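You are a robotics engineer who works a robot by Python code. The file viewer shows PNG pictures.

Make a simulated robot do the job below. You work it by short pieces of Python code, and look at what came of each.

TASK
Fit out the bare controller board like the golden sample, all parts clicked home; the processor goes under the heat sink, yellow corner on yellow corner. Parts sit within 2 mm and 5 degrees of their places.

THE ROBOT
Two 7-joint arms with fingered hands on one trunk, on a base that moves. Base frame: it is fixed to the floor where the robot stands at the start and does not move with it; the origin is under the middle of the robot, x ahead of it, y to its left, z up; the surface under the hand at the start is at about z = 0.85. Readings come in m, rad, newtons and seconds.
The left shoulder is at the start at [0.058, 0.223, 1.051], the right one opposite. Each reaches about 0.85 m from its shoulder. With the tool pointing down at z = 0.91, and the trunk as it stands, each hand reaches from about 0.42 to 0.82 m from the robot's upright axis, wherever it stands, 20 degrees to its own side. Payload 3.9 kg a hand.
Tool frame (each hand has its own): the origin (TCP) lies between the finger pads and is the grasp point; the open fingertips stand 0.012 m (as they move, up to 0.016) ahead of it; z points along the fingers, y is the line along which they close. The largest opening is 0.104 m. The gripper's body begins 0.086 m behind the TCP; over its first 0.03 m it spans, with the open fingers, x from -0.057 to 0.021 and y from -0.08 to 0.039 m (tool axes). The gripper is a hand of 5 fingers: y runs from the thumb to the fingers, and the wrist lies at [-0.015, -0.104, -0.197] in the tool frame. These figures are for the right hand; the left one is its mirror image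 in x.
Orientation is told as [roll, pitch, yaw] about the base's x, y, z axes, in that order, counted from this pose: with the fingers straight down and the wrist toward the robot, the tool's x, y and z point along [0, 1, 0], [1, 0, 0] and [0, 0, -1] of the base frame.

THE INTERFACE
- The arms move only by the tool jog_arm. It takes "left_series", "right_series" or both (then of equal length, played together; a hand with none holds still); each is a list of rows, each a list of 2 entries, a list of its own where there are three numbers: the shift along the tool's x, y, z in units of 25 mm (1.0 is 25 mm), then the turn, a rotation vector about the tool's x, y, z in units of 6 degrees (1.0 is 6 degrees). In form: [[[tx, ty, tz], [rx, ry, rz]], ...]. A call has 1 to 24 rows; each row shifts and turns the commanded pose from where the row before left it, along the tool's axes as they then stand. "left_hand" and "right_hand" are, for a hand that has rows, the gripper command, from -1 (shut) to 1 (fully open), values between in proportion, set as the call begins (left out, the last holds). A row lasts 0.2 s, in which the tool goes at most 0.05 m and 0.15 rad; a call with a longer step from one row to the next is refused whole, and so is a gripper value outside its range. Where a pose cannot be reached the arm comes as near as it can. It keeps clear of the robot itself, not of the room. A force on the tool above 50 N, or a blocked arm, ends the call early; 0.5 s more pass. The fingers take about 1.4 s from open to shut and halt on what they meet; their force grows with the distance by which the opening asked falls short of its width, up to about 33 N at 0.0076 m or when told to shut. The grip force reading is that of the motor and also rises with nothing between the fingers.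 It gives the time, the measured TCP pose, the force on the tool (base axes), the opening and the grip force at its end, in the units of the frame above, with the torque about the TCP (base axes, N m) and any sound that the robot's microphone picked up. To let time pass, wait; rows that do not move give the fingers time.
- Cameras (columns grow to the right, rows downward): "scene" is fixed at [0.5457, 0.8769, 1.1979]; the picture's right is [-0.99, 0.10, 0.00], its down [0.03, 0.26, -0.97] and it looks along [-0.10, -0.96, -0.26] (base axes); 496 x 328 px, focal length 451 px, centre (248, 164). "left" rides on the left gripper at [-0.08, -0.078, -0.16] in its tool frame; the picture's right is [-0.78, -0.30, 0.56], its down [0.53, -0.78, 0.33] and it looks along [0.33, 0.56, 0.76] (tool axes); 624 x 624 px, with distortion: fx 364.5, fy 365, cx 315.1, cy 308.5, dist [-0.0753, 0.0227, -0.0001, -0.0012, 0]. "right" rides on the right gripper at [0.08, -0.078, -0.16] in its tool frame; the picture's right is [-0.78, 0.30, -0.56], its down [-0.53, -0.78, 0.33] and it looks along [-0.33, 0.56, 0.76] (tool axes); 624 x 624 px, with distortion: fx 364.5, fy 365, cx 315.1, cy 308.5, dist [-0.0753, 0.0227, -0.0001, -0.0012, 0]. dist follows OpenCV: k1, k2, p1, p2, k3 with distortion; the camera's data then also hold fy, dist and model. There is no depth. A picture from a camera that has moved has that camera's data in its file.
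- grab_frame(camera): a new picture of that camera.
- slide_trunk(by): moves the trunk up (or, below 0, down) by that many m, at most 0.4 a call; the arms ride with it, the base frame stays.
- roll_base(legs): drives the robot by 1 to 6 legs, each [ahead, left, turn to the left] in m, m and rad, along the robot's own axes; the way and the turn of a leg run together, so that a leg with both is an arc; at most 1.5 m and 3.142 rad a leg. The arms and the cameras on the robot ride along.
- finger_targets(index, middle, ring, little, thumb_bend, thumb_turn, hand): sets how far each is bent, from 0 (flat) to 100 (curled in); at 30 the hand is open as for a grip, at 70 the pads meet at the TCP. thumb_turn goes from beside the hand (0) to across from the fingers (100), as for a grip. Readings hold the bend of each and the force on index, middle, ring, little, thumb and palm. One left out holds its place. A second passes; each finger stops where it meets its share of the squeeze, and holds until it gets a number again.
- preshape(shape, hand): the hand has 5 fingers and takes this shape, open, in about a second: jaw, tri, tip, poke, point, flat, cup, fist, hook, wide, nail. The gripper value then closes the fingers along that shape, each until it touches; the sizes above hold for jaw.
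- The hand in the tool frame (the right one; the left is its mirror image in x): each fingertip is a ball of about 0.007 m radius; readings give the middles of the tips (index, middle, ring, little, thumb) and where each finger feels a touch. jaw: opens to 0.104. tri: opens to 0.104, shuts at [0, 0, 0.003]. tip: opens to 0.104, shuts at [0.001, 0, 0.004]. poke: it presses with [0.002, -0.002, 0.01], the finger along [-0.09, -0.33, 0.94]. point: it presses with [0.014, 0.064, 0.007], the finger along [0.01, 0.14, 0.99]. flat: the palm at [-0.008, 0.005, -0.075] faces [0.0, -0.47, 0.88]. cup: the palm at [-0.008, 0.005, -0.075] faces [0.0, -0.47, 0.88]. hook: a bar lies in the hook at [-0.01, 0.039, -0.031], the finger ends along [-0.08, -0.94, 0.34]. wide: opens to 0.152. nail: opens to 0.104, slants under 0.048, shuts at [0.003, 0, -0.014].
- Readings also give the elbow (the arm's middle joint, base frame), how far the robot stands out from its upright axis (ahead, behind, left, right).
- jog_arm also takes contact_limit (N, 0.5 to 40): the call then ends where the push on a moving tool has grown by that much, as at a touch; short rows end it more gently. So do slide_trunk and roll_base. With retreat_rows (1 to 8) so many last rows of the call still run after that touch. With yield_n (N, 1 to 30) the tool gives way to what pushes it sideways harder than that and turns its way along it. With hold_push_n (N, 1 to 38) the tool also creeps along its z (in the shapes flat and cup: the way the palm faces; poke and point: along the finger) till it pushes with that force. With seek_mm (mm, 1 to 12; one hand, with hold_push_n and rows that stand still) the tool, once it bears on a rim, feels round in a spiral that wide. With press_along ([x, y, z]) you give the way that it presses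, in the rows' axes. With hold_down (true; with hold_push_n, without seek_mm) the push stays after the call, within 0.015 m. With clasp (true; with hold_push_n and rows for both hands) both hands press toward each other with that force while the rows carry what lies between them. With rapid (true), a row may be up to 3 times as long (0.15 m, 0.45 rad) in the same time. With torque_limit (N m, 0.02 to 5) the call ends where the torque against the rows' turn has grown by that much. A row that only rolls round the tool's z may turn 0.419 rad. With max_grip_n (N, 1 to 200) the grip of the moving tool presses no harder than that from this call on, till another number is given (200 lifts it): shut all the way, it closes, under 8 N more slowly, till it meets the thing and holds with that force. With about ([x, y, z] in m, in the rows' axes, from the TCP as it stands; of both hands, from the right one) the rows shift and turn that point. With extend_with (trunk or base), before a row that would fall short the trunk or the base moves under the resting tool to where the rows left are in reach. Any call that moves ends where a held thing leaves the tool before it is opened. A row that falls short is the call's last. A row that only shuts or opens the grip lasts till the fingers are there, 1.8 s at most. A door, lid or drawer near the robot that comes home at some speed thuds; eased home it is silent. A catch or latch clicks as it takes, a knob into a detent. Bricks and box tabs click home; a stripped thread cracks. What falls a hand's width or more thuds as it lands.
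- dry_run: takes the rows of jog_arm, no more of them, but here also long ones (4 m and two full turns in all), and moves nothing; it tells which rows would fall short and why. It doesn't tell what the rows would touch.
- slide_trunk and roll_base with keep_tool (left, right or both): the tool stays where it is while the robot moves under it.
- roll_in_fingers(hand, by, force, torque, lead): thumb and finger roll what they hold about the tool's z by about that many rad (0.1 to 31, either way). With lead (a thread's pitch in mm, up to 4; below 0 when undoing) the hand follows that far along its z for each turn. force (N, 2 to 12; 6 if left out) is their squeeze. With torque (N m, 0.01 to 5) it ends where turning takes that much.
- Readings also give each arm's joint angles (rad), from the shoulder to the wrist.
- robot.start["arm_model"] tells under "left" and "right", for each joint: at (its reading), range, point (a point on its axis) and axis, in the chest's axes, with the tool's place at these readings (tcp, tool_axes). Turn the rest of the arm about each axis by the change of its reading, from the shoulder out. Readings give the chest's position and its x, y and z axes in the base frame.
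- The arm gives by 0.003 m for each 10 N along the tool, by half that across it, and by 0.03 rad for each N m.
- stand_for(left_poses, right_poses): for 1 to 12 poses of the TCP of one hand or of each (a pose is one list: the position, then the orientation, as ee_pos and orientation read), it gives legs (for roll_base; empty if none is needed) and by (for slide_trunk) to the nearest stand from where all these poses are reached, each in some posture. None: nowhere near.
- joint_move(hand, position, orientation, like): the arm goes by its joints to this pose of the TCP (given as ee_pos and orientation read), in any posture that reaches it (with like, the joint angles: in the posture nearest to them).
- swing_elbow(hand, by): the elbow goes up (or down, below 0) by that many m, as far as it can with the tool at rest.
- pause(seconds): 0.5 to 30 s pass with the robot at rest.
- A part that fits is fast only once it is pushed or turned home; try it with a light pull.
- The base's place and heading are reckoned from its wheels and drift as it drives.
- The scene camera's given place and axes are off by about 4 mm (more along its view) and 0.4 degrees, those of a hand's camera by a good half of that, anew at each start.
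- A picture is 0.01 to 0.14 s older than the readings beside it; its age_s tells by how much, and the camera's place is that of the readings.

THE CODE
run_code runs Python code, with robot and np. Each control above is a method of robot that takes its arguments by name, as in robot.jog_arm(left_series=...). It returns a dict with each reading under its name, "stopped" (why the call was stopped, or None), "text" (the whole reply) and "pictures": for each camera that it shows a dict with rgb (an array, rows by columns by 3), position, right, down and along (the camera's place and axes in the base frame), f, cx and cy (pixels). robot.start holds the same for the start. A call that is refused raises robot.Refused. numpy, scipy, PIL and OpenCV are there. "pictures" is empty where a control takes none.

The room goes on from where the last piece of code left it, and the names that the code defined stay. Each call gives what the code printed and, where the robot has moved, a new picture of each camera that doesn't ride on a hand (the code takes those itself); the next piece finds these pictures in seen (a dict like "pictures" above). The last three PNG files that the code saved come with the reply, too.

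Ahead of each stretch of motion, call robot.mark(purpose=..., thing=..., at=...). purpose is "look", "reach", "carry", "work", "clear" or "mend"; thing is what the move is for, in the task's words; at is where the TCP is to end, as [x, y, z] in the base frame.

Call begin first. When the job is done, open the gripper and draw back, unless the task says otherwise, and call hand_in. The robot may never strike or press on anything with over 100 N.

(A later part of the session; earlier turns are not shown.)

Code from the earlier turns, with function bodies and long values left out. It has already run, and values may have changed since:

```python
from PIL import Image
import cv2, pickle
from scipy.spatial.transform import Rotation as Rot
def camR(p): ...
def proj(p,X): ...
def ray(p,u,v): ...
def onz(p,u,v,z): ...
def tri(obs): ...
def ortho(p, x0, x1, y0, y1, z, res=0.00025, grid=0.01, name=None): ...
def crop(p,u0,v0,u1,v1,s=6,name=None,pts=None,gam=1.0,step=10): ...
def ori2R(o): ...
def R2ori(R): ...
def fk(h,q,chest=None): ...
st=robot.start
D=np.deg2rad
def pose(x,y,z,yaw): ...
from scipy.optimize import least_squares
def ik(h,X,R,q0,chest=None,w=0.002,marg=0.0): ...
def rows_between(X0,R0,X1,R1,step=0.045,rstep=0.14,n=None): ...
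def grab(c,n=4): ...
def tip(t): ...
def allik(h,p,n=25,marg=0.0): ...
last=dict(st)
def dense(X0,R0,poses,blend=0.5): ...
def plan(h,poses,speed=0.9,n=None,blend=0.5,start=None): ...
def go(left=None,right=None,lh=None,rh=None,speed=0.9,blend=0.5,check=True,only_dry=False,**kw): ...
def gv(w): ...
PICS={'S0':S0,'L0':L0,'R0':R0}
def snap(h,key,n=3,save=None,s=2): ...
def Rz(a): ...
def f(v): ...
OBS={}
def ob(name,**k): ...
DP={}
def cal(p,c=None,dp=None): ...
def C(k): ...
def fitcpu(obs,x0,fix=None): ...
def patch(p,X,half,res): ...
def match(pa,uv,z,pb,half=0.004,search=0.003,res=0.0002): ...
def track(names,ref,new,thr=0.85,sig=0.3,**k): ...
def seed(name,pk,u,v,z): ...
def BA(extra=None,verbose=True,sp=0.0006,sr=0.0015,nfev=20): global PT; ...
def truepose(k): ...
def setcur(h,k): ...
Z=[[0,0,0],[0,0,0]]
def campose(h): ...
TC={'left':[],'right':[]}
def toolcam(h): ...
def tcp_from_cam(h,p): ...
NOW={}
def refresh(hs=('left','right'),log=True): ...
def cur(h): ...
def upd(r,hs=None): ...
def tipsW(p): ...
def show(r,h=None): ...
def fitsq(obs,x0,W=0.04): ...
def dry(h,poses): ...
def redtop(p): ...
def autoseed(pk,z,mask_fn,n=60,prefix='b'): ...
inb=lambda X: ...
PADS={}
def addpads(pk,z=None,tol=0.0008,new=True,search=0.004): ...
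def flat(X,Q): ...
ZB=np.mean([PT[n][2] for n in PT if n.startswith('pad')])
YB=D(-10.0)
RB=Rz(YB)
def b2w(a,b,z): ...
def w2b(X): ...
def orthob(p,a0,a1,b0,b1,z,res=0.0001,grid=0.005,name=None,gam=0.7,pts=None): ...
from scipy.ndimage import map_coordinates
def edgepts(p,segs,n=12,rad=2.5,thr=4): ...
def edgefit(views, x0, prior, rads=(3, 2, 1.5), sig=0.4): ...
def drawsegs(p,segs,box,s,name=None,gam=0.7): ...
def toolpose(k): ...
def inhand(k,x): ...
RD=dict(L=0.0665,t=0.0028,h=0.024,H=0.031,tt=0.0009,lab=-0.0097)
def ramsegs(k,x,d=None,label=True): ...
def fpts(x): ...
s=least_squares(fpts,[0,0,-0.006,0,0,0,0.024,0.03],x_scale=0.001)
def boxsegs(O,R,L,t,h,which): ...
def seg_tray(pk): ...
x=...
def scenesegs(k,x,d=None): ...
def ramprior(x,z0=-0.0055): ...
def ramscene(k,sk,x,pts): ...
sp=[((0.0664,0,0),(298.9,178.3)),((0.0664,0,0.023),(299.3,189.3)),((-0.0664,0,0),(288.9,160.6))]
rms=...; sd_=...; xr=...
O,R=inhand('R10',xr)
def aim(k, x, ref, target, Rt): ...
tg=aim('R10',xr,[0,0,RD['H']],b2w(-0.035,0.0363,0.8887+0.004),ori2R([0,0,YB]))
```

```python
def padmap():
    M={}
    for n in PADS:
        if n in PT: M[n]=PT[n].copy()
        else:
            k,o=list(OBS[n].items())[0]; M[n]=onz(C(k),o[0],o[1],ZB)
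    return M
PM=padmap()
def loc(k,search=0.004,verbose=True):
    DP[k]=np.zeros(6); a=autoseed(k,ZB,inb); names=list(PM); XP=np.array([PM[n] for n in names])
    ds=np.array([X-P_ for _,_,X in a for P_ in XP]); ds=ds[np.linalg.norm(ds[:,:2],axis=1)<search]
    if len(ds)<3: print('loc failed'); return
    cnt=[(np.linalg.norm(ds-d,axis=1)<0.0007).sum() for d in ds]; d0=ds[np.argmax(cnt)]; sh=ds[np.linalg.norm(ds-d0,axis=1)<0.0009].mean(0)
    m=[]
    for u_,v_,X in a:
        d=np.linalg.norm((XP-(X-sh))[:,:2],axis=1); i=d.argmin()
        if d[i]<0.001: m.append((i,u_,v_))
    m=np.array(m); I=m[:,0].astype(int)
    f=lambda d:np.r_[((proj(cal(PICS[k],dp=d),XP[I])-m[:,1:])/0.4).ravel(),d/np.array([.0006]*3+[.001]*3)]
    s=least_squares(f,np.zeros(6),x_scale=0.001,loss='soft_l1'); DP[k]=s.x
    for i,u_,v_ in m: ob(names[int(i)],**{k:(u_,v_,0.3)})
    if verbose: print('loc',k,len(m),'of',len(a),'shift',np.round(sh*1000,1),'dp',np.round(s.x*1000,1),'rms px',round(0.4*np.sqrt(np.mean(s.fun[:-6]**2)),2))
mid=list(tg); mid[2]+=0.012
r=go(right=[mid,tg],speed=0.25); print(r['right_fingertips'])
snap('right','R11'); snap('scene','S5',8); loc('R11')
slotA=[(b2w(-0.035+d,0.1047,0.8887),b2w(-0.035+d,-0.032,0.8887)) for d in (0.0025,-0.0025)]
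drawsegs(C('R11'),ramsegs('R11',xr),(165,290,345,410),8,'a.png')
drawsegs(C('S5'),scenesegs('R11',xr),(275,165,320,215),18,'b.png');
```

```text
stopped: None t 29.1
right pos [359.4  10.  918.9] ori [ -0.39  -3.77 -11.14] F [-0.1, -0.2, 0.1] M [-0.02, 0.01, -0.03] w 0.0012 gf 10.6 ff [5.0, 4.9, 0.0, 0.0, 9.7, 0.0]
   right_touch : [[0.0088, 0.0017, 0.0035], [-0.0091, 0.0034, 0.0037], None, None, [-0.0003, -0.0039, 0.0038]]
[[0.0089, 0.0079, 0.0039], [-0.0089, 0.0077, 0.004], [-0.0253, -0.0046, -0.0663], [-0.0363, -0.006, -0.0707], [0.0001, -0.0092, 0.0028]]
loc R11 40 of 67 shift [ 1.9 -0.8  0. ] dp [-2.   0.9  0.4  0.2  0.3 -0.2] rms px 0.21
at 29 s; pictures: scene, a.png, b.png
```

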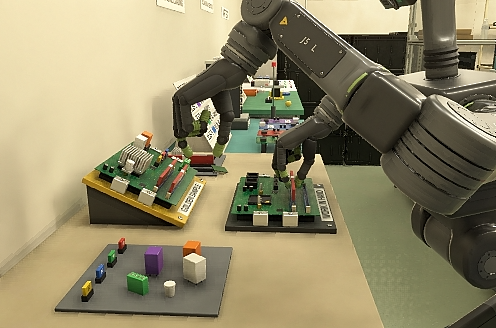

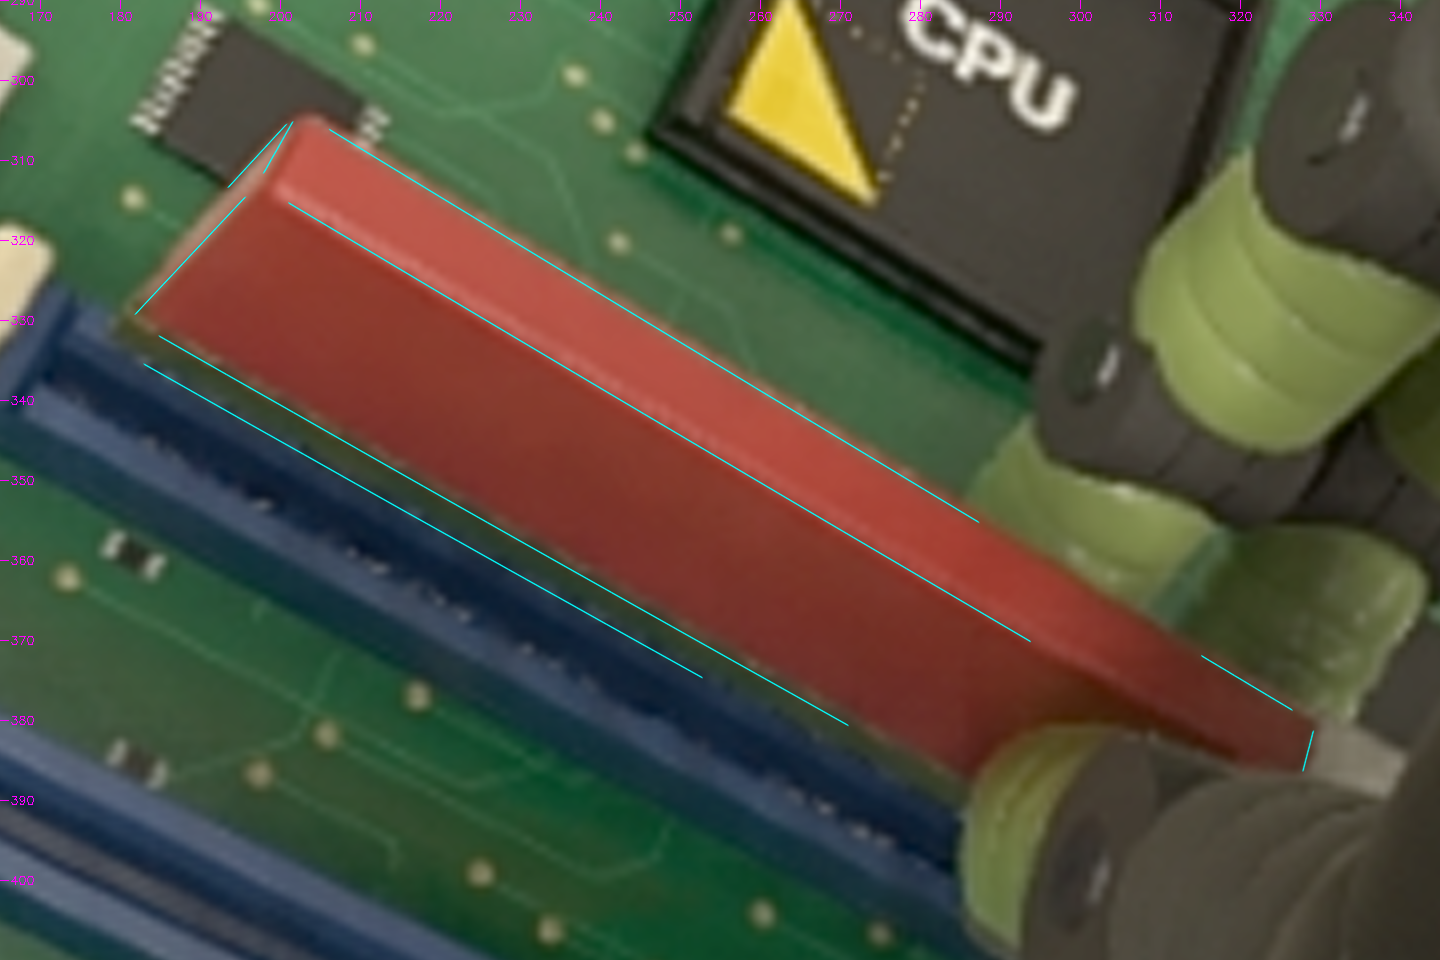

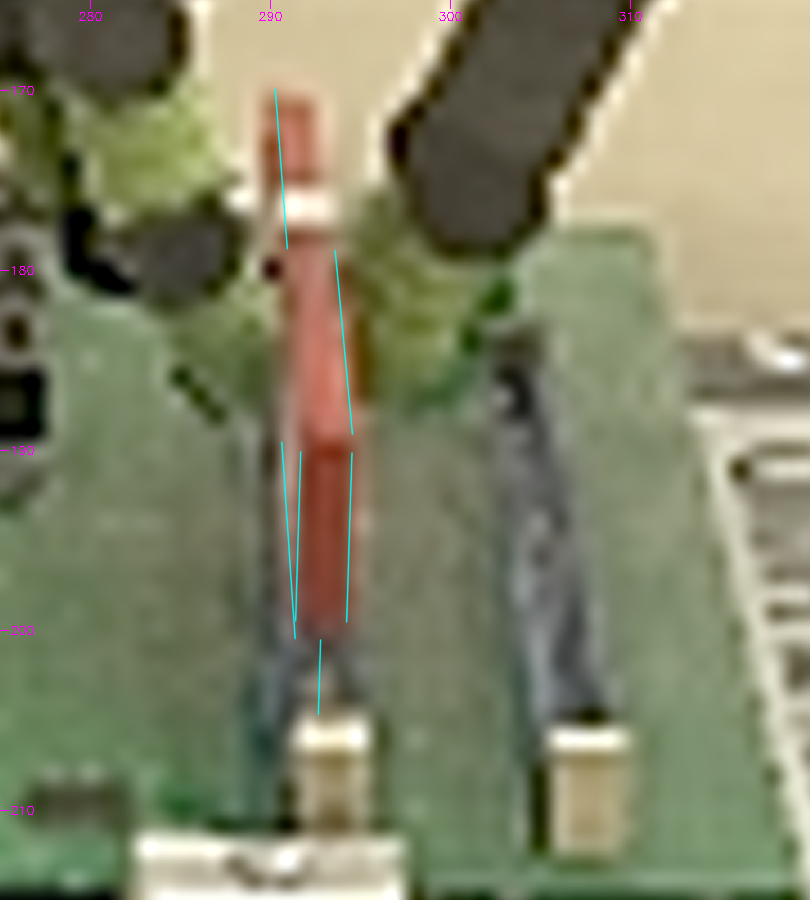

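```python
def fuse(h,Xp,Rp,wp,wr):
    Xa,Ra=np.array(last[h+'_ee_pos']),ori2R(last[h+'_orientation'])
    p=robot.grab_frame(camera=h)['pictures'][h]
    Xb,Rb=tcp_from_cam(h,p)
    Xm=(Xa+Xb)/2; Rm=Rot.from_matrix([Ra,Rb]).mean().as_matrix()
    if Xp is None or np.linalg.norm(Xm-Xp)>0.004: NOW[h]=(Xm,Rm)
    else: NOW[h]=(wp*Xp+(1-wp)*Xm,Rot.from_matrix([Rp,Rm]).mean(weights=[wr,1-wr]).as_matrix())
    return Xa,Ra,p
def upd(r,series=None,exact=True):
    old={h:last[h+'_ee_pos'] for h in ('left','right')}
    for k in [k for k in last if k not in st]: del last[k]
    for k,v in r.items():
        if k!='pictures': last[k]=v
    for h in old:
        X,R=NOW[h]; dist=0
        for t,w in (series or {}).get(h,[]):
            X=X+R@(np.array(t)*0.025); R=R@Rot.from_rotvec(np.array(w)*D(6)).as_matrix(); dist+=np.linalg.norm(t)*0.025+np.linalg.norm(w)*0.01
        if old[h]==last[h+'_ee_pos'] and dist==0: continue
        ok=(exact and not r['stopped']) or h not in (series or {})
        wp=0.8/(1+(dist/0.08)**2)
        Xa,Ra,p=fuse(h,X if ok else None,R,wp,wp*0.8)
        if ok: TC[h].append((Ra.T@(p['position']-Xa),Ra.T@camR(p).T))
    return r
def jog(**a):
    r=robot.jog_arm(**a)
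    return upd(r,{h:a[h+'_series'] for h in('left','right') if h+'_series' in a},exact='hold_push_n' not in a)
def go(left=None,right=None,lh=None,rh=None,speed=0.9,blend=0.5,check=True,only_dry=False,tail=0,**kw):
    g={h:p for h,p in (('left',left),('right',right)) if p is not None}
    n=max(len(plan(h,p,speed,blend=blend)) for h,p in g.items())
    rows={h:plan(h,p,speed,n,blend)+[Z]*tail for h,p in g.items()}; n+=tail
    if check:
        k=1 if n<=24 else 2
        t=robot.dry_run(**{h+'_series':(v if k==1 else plan(h,g[h],speed,24,blend)) for h,v in rows.items()})['text']
        if only_dry or 'every row is in reach' not in t: print(n,'rows:',t); return None
    for i in range(0,n,24):
        a={h+'_series':v[i:i+24] for h,v in rows.items()}
        if lh is not None: a['left_hand']=lh
        if rh is not None: a['right_hand']=rh
        r=jog(**a,**kw)
        if r['stopped']: break
    show(r,list(g)[0] if len(g)==1 else None)
    return r
TCF={h:toolcam(h) for h in TC}
def tcp_from_cam(h,p):
    t,Rm=TCF[h]; R=camR(p).T@Rm.T; return p['position']-R@t,R
def setnow(k): NOW[PICS[k]['cam']]=toolpose(k)
def aim(k,x,ref,target,Rt):
    Rp=Rot.from_rotvec(x[3:6]).as_matrix(); Rtool=Rt@Rp.T; X=target-Rtool@(x[:3]+Rp@np.array(ref))
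    return list(X)+list(R2ori(Rtool))
setnow('R11')
sp=[((0.0664,0,0),(293.2,189.2)),((0.0664,0,0.023),(293.1,200.3)),((-0.0664,0,0),(291.0,170.3))]
xr,sd_,rms=edgefit([(C('R11'),lambda x:ramsegs('R11',x))],xr,lambda x:np.r_[ramprior(x),ramscene('R11','S5',x,sp)],sig=0.8)
print(np.round(xr[:3]*1000,1),np.rad2deg(xr[3:]),rms,ramscene('R11','S5',xr,sp)*0.3)
O,R=inhand('R11',xr)
for sx in(1,-1): print(np.round(w2b(O+R@np.array([sx*RD['L'],0,RD['H']]))*1000,1))
tg=aim('R11',xr,[0,0,RD['H']],b2w(-0.035,0.0363,0.8887+0.0015),ori2R([0,0,YB])); print(np.round(tg[:3],4),np.rad2deg(tg[3:]),cur('right')[0],np.rad2deg(R2ori(cur('right')[1])))
```

```text
[ 0.9  1.1 -6. ] [ 3.0869  0.895  -1.5303] 0.7399087939683986 [ 0.1316 -0.3895 -0.2078 -0.0382  0.136  -0.2594]
[-33.7 103.  894.3]
[-32.8 -29.8 893.3]
[0.3559 0.011  0.9157] [ -0.8545  -3.0984 -11.5076] [0.3574 0.0109 0.9193] [ -0.3793  -3.7514 -11.1478]
at 29 s; pictures: none, as the robot has not moved
```

```python
robot.mark(purpose='work',thing='memory module',at=[tg[0],tg[1],0.907])
tg=aim('R11',xr,[0,0,RD['H']],b2w(-0.0348,0.0363,0.8887+0.002),ori2R([0,0,YB]))
def down(h,dz,step=0.002,R=None):
    R=cur(h)[1] if R is None else R; n=int(np.ceil(abs(dz)/step)); d=R.T@np.array([0,0,-dz/n])/0.025
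    return [[d.tolist(),[0,0,0]]]*n
rows=plan('right',[tg],n=1)+down('right',0.012,0.002,ori2R(tg[3:]))
r=jog(right_series=rows,contact_limit=5); show(r,'right'); print(r['right_fingertips'])
snap('right','R12'); snap('scene','S6',8); loc('R12'); setnow('R12')
O,R=inhand('R12',xr)
for sx in(1,-1): print(np.round(w2b(O+R@np.array([sx*RD['L'],0,RD['H']]))*1000,1))
drawsegs(C('R12'),ramsegs('R12',xr),(155,290,345,410),7,'a.png')
drawsegs(C('S6'),scenesegs('R12',xr),(275,165,320,215),18,'b.png');
```

```text
stopped: stopped in row 6 (right hand): the force on the tool changed by as much as was asked; the commanded pose now lies on the row's line, as far along as the tool got t 30.8
right pos [356.7  10.4 912.7] ori [ -1.02  -3.18 -11.59] F [0.0, -0.6, 1.7] M [0.01, 0.02, 0.0] w 0.0009 gf 10.7 ff [5.1, 5.3, 0.0, 0.0, 10.1, 0.0]
   right_touch : [[0.0085, 0.0023, 0.0047], [-0.0087, 0.0037, 0.0035], None, None, [-0.0009, -0.0047, 0.0026]]
   stopped in row 6 (right hand) : the force on the tool changed by as much as was asked; the commanded pose now lies on the row's line, as far along as the tool got
[[0.0089, 0.0079, 0.0039], [-0.009, 0.0074, 0.0042], [-0.0253, -0.0046, -0.0663], [-0.0363, -0.006, -0.0707], [0.0001, -0.0092, 0.0028]]
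loc R12 38 of 67 shift [ 0.7 -2.   0. ] dp [-0.4  1.6 -0.6  0.4  0.4  0.4] rms px 0.24
[-35.  102.9 886.7]
[-35.2 -29.9 887.2]
at 31 s; pictures: scene, a.png, b.png
```

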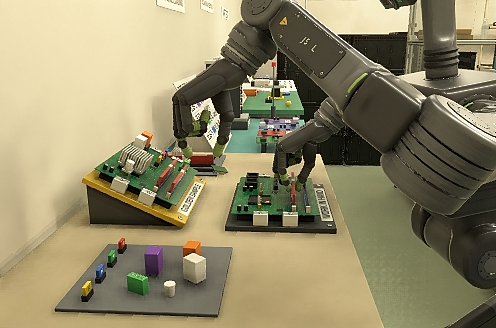

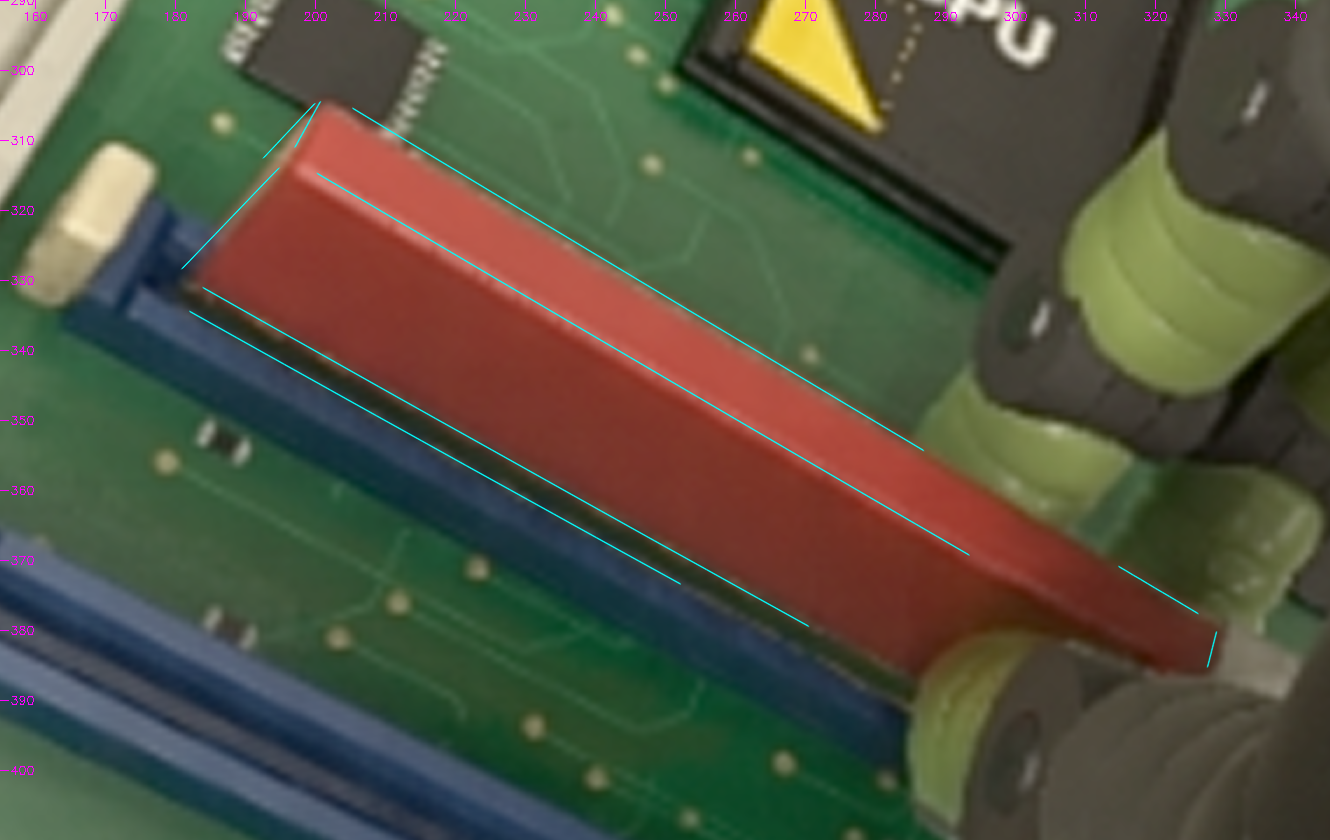

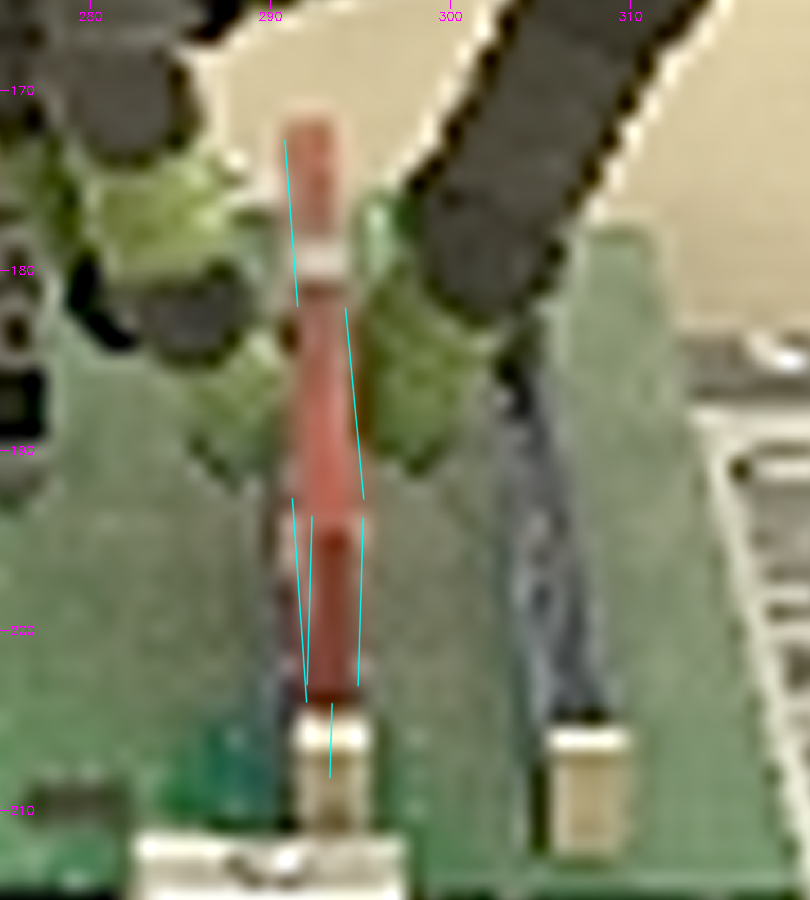

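```python
sp=[((0.0664,0,0),(293.1,194.0)),((-0.0664,0,0),(292.1,171.6))]
def ramsegs2(k,x,d=None):
    S=ramsegs(k,x); return [s for i,s in enumerate(S) if i not in(3,5,6)]
xr2,sd_,rms=edgefit([(C('R12'),lambda x:ramsegs2('R12',x))],xr+np.array([-0.001,0,0,0,-0.03,0]),lambda x:np.r_[ramprior(x),ramscene('R12','S6',x,sp)],sig=0.8)
print(np.round(xr2[:3]*1000,1),np.rad2deg(xr2[3:]),rms,ramscene('R12','S6',xr2,sp)*0.3)
O,R=inhand('R12',xr2)
for sx in(1,-1): print(np.round(w2b(O+R@np.array([sx*RD['L'],0,RD['H']]))*1000,1))
drawsegs(C('R12'),ramsegs('R12',xr2),(155,290,345,410),7,'a.png')
orthob(C('R12'),-0.072,-0.012,-0.045,0.115,0.8887,0.00011,name='b.png');
```

```text
[ 1.   1.  -6.3] [ 2.982  -1.5313 -0.9725] 0.6158798512524791 [ 0.2685 -0.0666  0.3319 -0.137 ]
[-34.3 101.7 884.2]
[-35.9 -31.  890.3]
at 31 s; pictures: a.png, b.png
```

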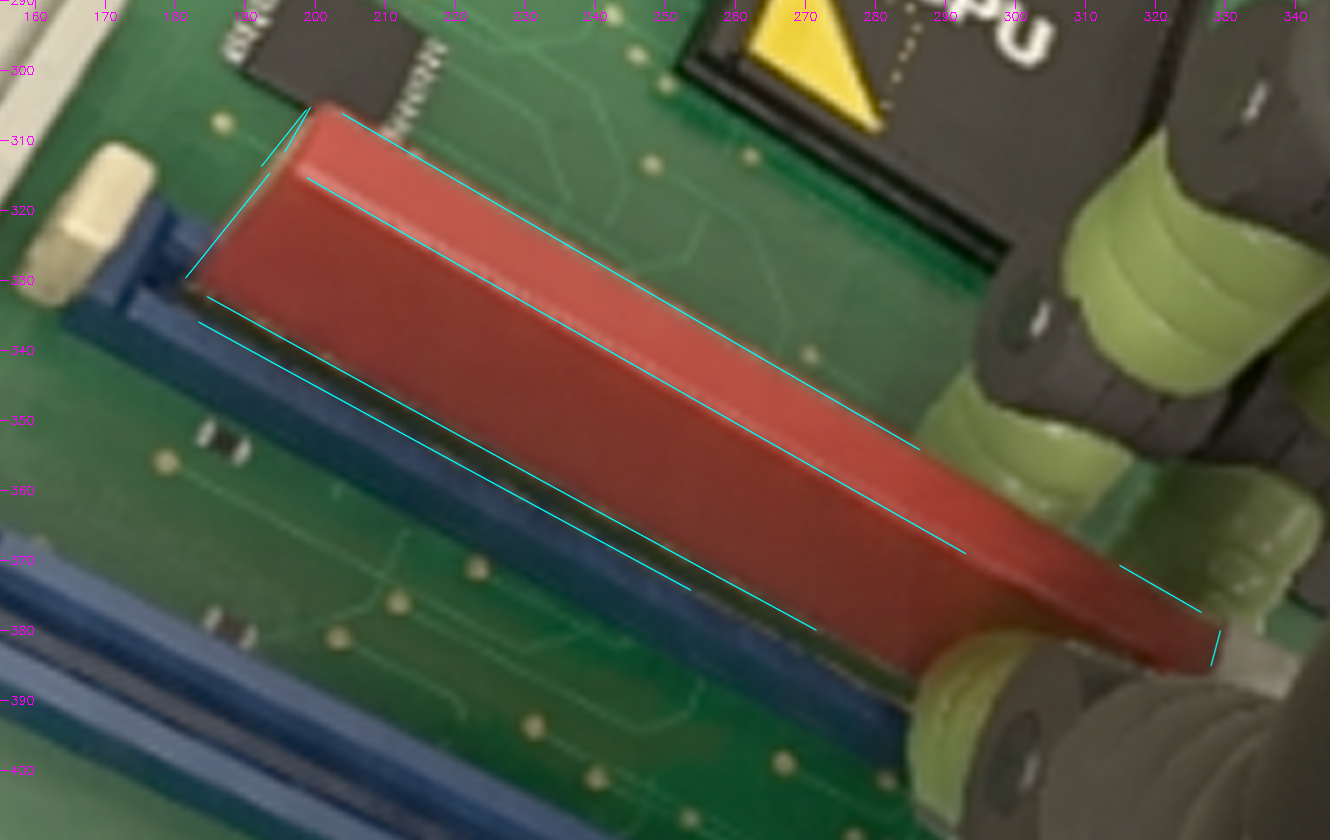

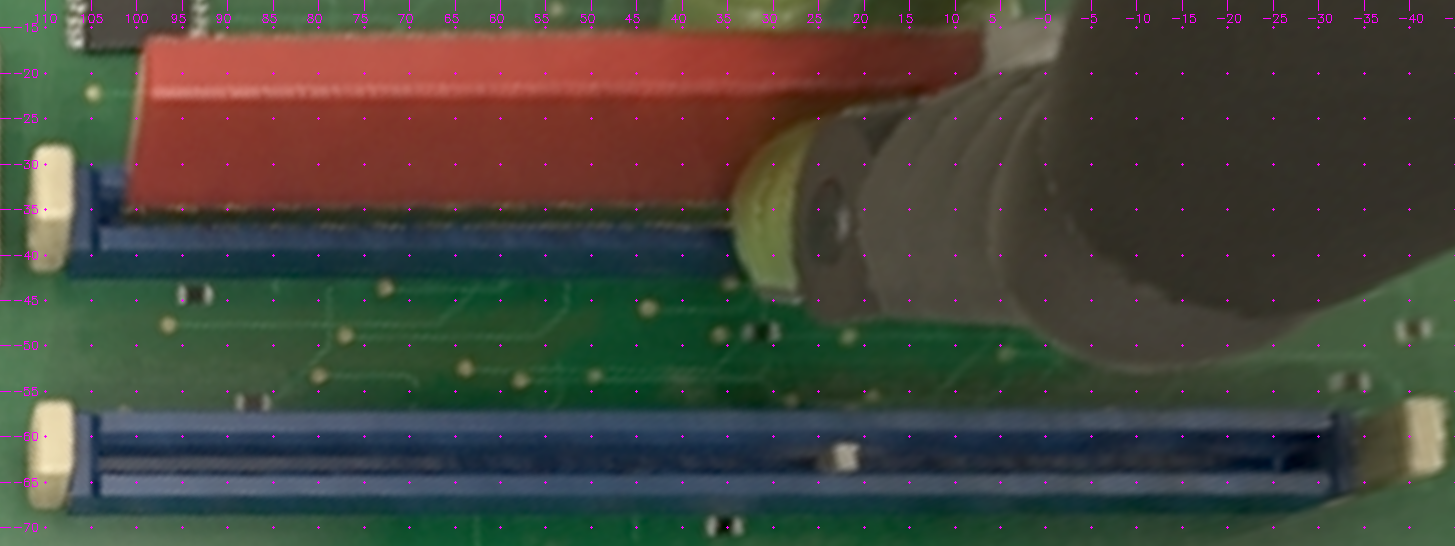

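```python
def shiftb(h,da,db,dz=0): return [(cur(h)[1].T@(RB@np.array([da,db,dz]))/0.025).tolist(),[0,0,0]]
def vdown(h): return (cur(h)[1].T@np.array([0,0,-1.])).tolist()
r=jog(right_series=[shiftb('right',0.0002,0.0008),shiftb('right',0,0.0007)]+[Z]*4,hold_push_n=7,press_along=vdown('right')); show(r,'right'); print(r['right_fingertips'])
snap('right','R13'); snap('scene','S7',8); loc('R13'); setnow('R13'); print(cur('right')[0])
drawsegs(C('R13'),ramsegs('R13',xr),(155,290,345,410),7,'a.png')
drawsegs(C('S7'),scenesegs('R13',xr),(275,165,320,215),18,'b.png');
```

```text
stopped: None t 32.1
right pos [357.2  12.1 911.2] ori [ -0.98  -3.22 -11.6 ] F [-0.7, -2.0, 5.6] M [0.0, 0.03, 0.01] w 0.0013 gf 10.2 ff [5.3, 5.4, 0.0, 0.1, 11.1, 0.0]
   right_mean force : [-1.08, -1.53, 6.72]
   right_touch : [[0.0084, 0.0019, 0.0045], [-0.0091, 0.0016, 0.0026], None, None, [0.0001, -0.0047, 0.0033]]
[[0.0089, 0.0079, 0.0039], [-0.009, 0.0074, 0.0042], [-0.0253, -0.0046, -0.0663], [-0.0363, -0.006, -0.0707], [0.0001, -0.0092, 0.0028]]
loc R13 37 of 64 shift [-0.8  0.3  0. ] dp [ 0.3  0.3  1.1 -0.1 -0.2  0. ] rms px 0.24
[0.3565 0.012  0.9116]
at 32 s; pictures: scene, a.png, b.png
```

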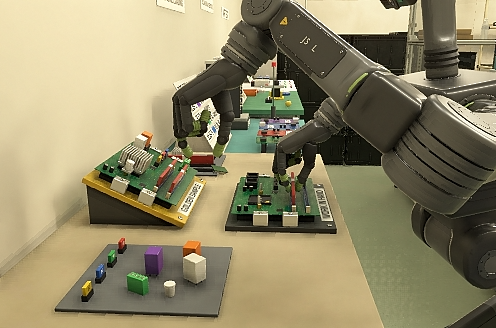

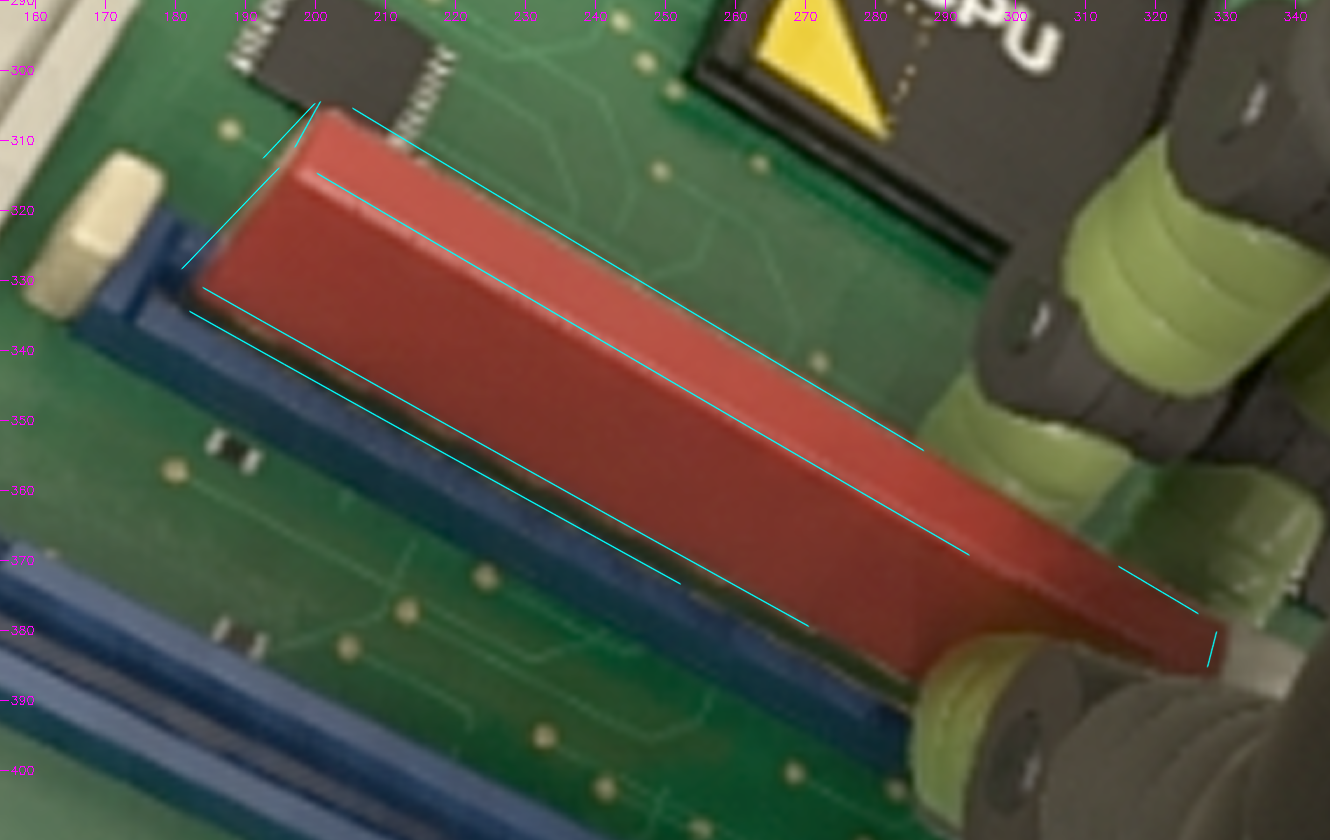

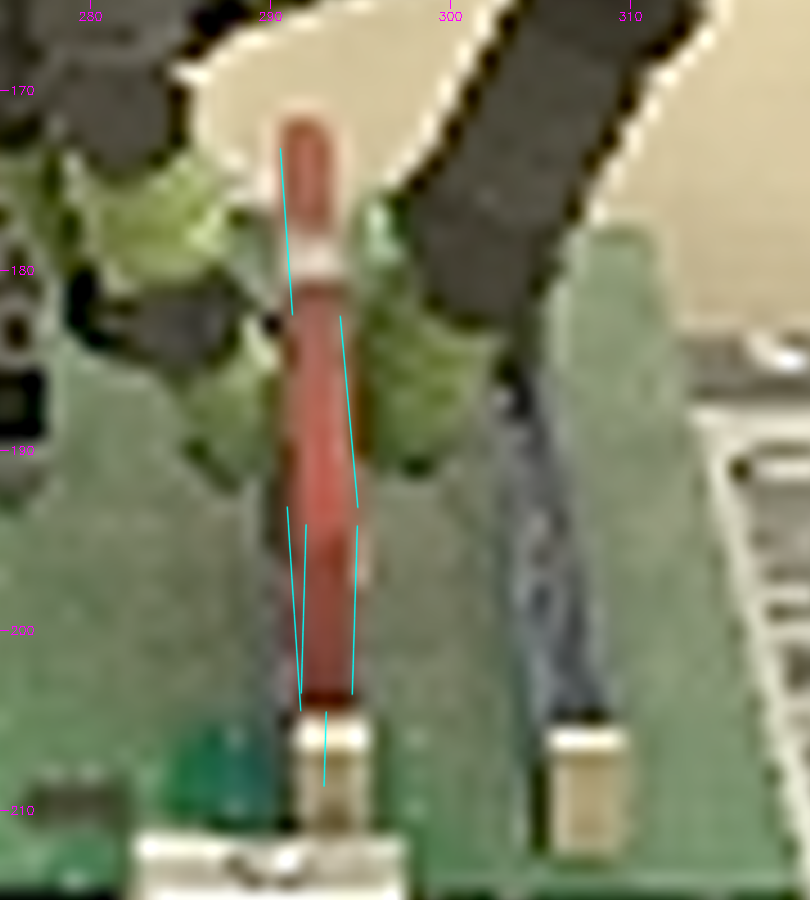

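```python
r=jog(right_series=[shiftb('right',0,0.0007)]*3+[Z]*4,hold_push_n=4,press_along=vdown('right')); show(r,'right')
snap('right','R14'); snap('scene','S8',8); loc('R14'); setnow('R14'); print(cur('right')[0])
drawsegs(C('R14'),ramsegs('R14',xr),(155,290,345,410),7,'a.png')
drawsegs(C('S8'),scenesegs('R14',xr),(275,165,320,215),18,'b.png');
```

```text
stopped: None t 33.9
right pos [357.6  13.8 909.2] ori [ -1.07  -3.25 -11.63] F [-0.4, -3.1, 3.2] M [-0.03, 0.01, 0.02] w 0.0013 gf 10.4 ff [5.4, 4.8, 0.0, 0.1, 10.2, 0.1]
   right_mean force : [-0.19, -2.62, 1.37]
   right_touch : [[0.0095, 0.0029, 0.0039], [-0.0091, 0.0035, 0.0043], None, None, [0.0007, -0.0035, 0.0028]]
loc R14 35 of 60 shift [ 1.4  0.6 -0. ] dp [-1.5 -0.4  0.6  0.1  0.4 -0.6] rms px 0.29
[0.3566 0.0132 0.9093]
at 34 s; pictures: scene, a.png, b.png
```

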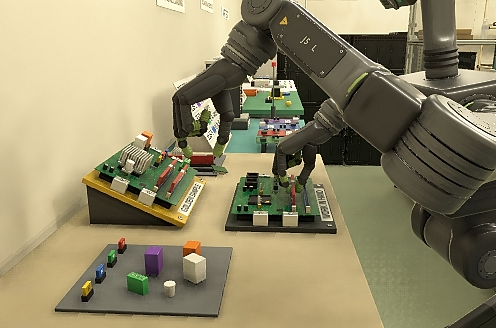

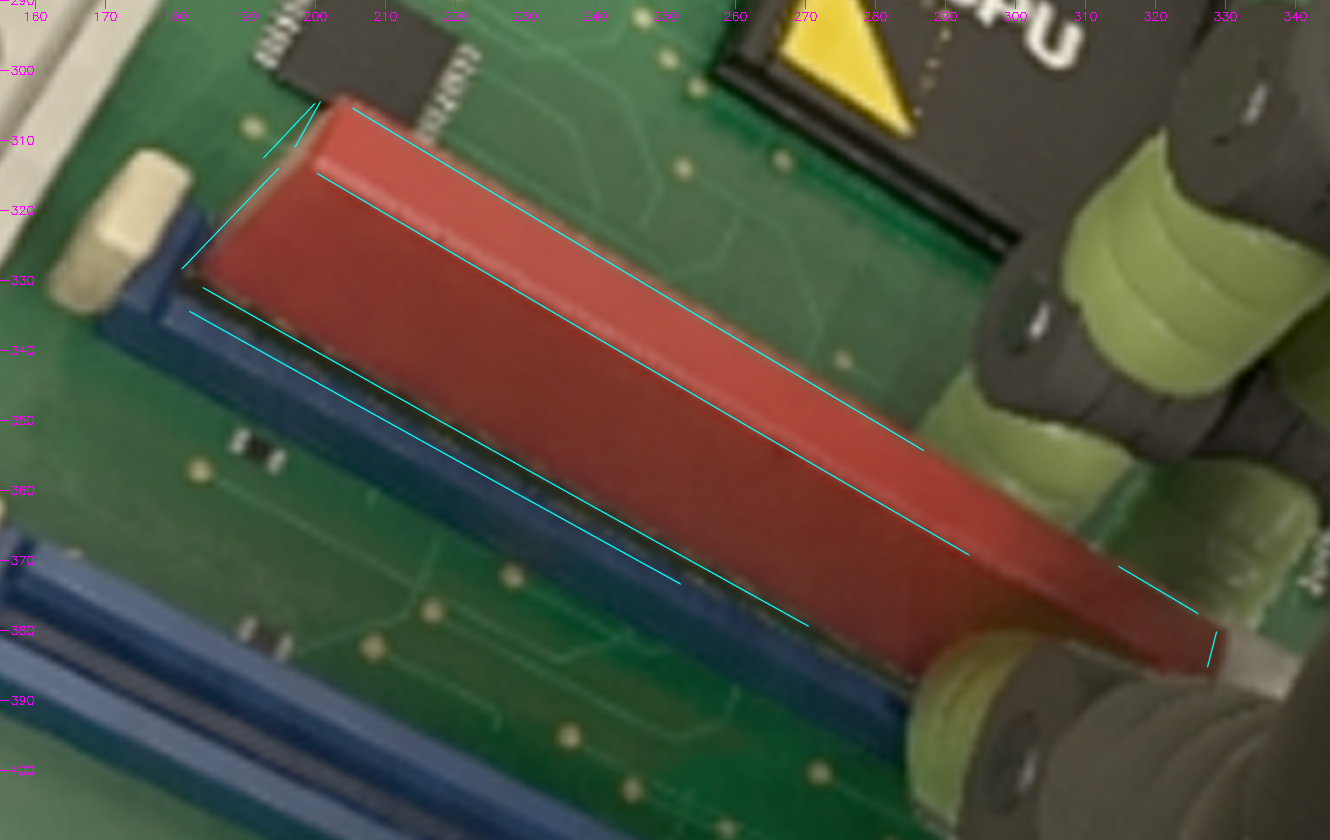

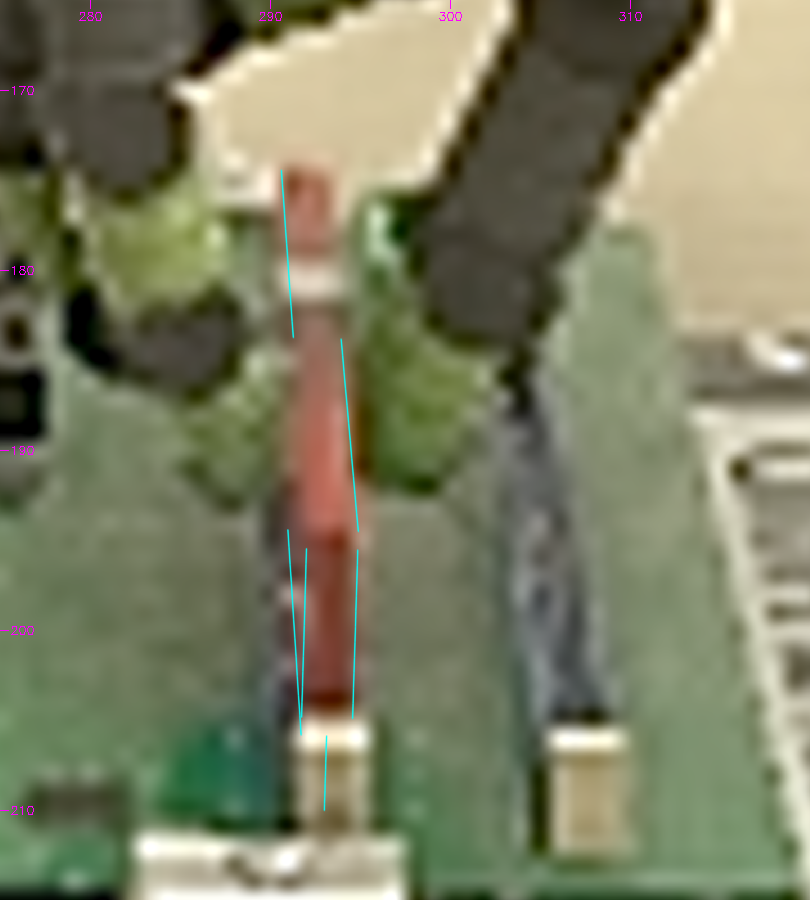

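```python
r=jog(right_series=[shiftb('right',0,-0.0008)]+[Z]*6,hold_push_n=15,press_along=vdown('right')); show(r,'right'); print(r['right_fingertips'])
snap('right','R15'); snap('scene','S9',8); loc('R15'); setnow('R15'); print(cur('right')[0])
drawsegs(C('R15'),ramsegs('R15',xr),(155,290,345,410),7,'a.png')
drawsegs(C('S9'),scenesegs('R15',xr),(275,165,320,215),18,'b.png');
```

```text
stopped: None t 35.5
right pos [358.3  12.7 904.5] ori [ -0.9   -3.47 -11.58] F [-1.3, -2.1, 11.6] M [-0.01, 0.01, -0.01] w 0.0019 gf 10.3 ff [5.9, 5.3, 0.0, 0.1, 12.3, 0.0]
   right_mean force : [-1.13, -2.41, 11.08]
   right_touch : [[0.0089, 0.0013, 0.0026], [-0.0092, 0.0028, 0.0027], None, None, [0.0008, -0.0043, 0.0032]]
   heard : snap
[[0.0088, 0.0061, 0.0043], [-0.0091, 0.0072, 0.0026], [-0.0253, -0.0046, -0.0663], [-0.0363, -0.006, -0.0707], [0.0016, -0.0099, 0.003]]
loc R15 33 of 63 shift [ 1.8 -1.3 -0. ] dp [-1.5  1.  -0.3  0.3  0.5 -0.1] rms px 0.2
[0.357  0.0132 0.9045]
at 35 s; pictures: scene, a.png, b.png
```

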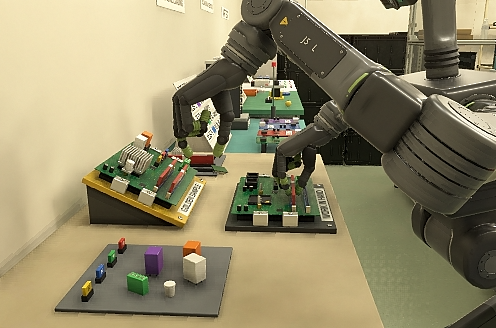

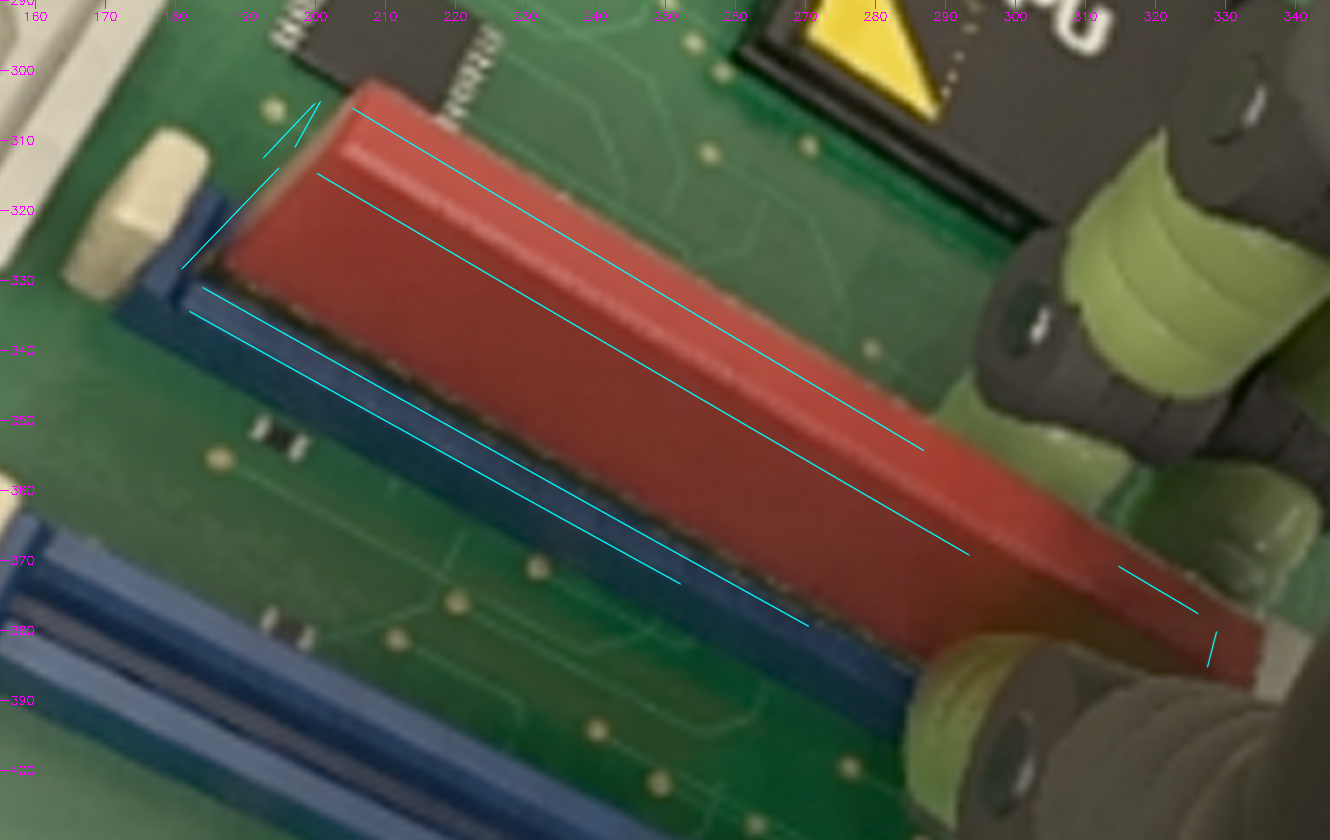

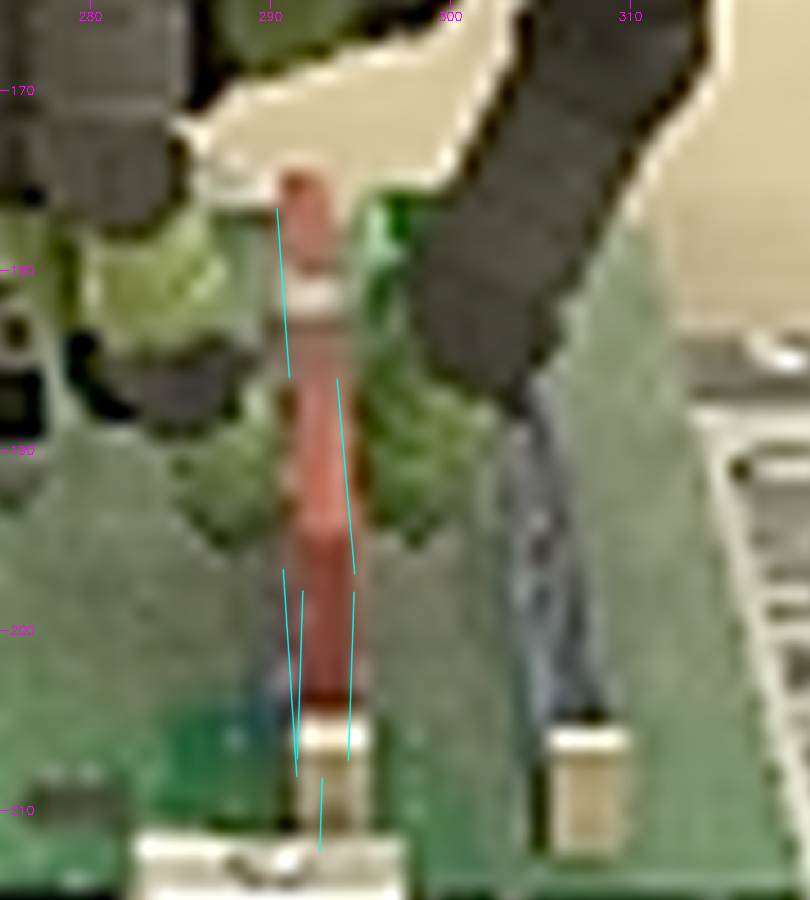

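```python
gp=np.array([PT[n] for n in['g_ch1','g_ch2','g_ch3']]); gc=np.array([PT[n] for n in['g_c1','g_c2','g_c3','g_c4','g_s1','g_s2']])
ng=np.cross(PT['g_s1']-PT['g_s2'],PT['g_cs1']-PT['g_cs2']); ng/=np.linalg.norm(ng)*np.sign(ng[2]); print(ng,np.rad2deg(np.arccos(ng[2])))
for n in PT:
    if n.startswith('g_'): print(n,round((PT[n]-PT['g_s1'])@ng*1000+ (PT['w_s1'][2]-ZB)*1000,1),end='; ')
print()
r=jog(right_series=down('right',-0.003,0.001)+[Z,Z]); show(r,'right')
```

```text
[-0.4049  0.0747  0.9113] 24.3116465964308
g_c1 13.3; g_c2 12.6; g_c3 12.7; g_c4 12.1; g_k1 33.7; g_k2 33.2; g_s1 -19.5; g_s2 -19.5; g_cs1 5.5; g_cs2 5.5; g_ch1 1.7; g_ch2 2.5; g_ch3 2.1; g_lA 35.4; g_lB 34.8; 
stopped: None t 36.5
right pos [357.2  13.2 907. ] ori [ -0.94  -3.44 -11.62] F [-1.2, -2.3, 5.6] M [-0.05, 0.03, 0.0] w 0.0019 gf 9.4 ff [5.8, 5.0, 0.0, 0.1, 11.2, 0.1]
   right_mean force : [-0.28, -2.64, 5.85]
   right_touch : [[0.0086, 0.0017, 0.0041], [-0.0083, 0.0019, 0.0026], None, None, [0.001, -0.0039, 0.0033]]
at 37 s; pictures: scene
```

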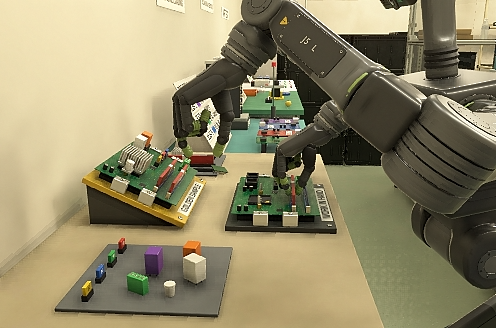

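```python
r=jog(right_series=down('right',-0.005,0.0017)+[Z,Z]); show(r,'right')
snap('right','R16'); snap('scene','S10',8); loc('R16'); setnow('R16'); print(cur('right')[0])
def ramin(a):
    O=b2w(a,0.0363,0.915); R=ori2R([0,0,YB]); L,t,h=RD['L'],RD['t'],RD['h']
    return [(O+R@np.array(p),O+R@np.array(q)) for p,q in [((L,t,0),(-L,t,0)),((L,-t,0),(-L,-t,0)),((L,-t,h),(-L,-t,h)),((L,t,h),(-L,t,h)),((L,-t,0),(L,-t,h)),((L,t,0),(L,t,h)),((L,t,0),(L,-t,0)),((-L,t,0),(-L,-t,0))]]
drawsegs(C('R16'),ramin(-0.035),(155,290,345,410),7,'a.png');
```

```text
stopped: None t 37.6
right pos [358.3  13.9 905.9] ori [ -1.09  -3.18 -11.57] F [-0.7, -1.1, -3.5] M [-0.01, -0.05, 0.03] w 0.0 gf 10.1 ff [5.6, 3.5, 0.1, 0.0, 9.2, 0.0]
   right_mean force : [0.01, -1.65, -3.25]
   right_touch : [[0.0076, 0.0022, 0.0043], [-0.0089, 0.0022, 0.0043], None, None, [0.001, -0.0039, 0.0036]]
loc R16 25 of 62 shift [ 0.6  0.7 -0. ] dp [-1.5 -0.   1.4 -0.1 -0.2 -0.7] rms px 0.15
[0.3567 0.0138 0.9064]
at 38 s; pictures: scene, a.png
```

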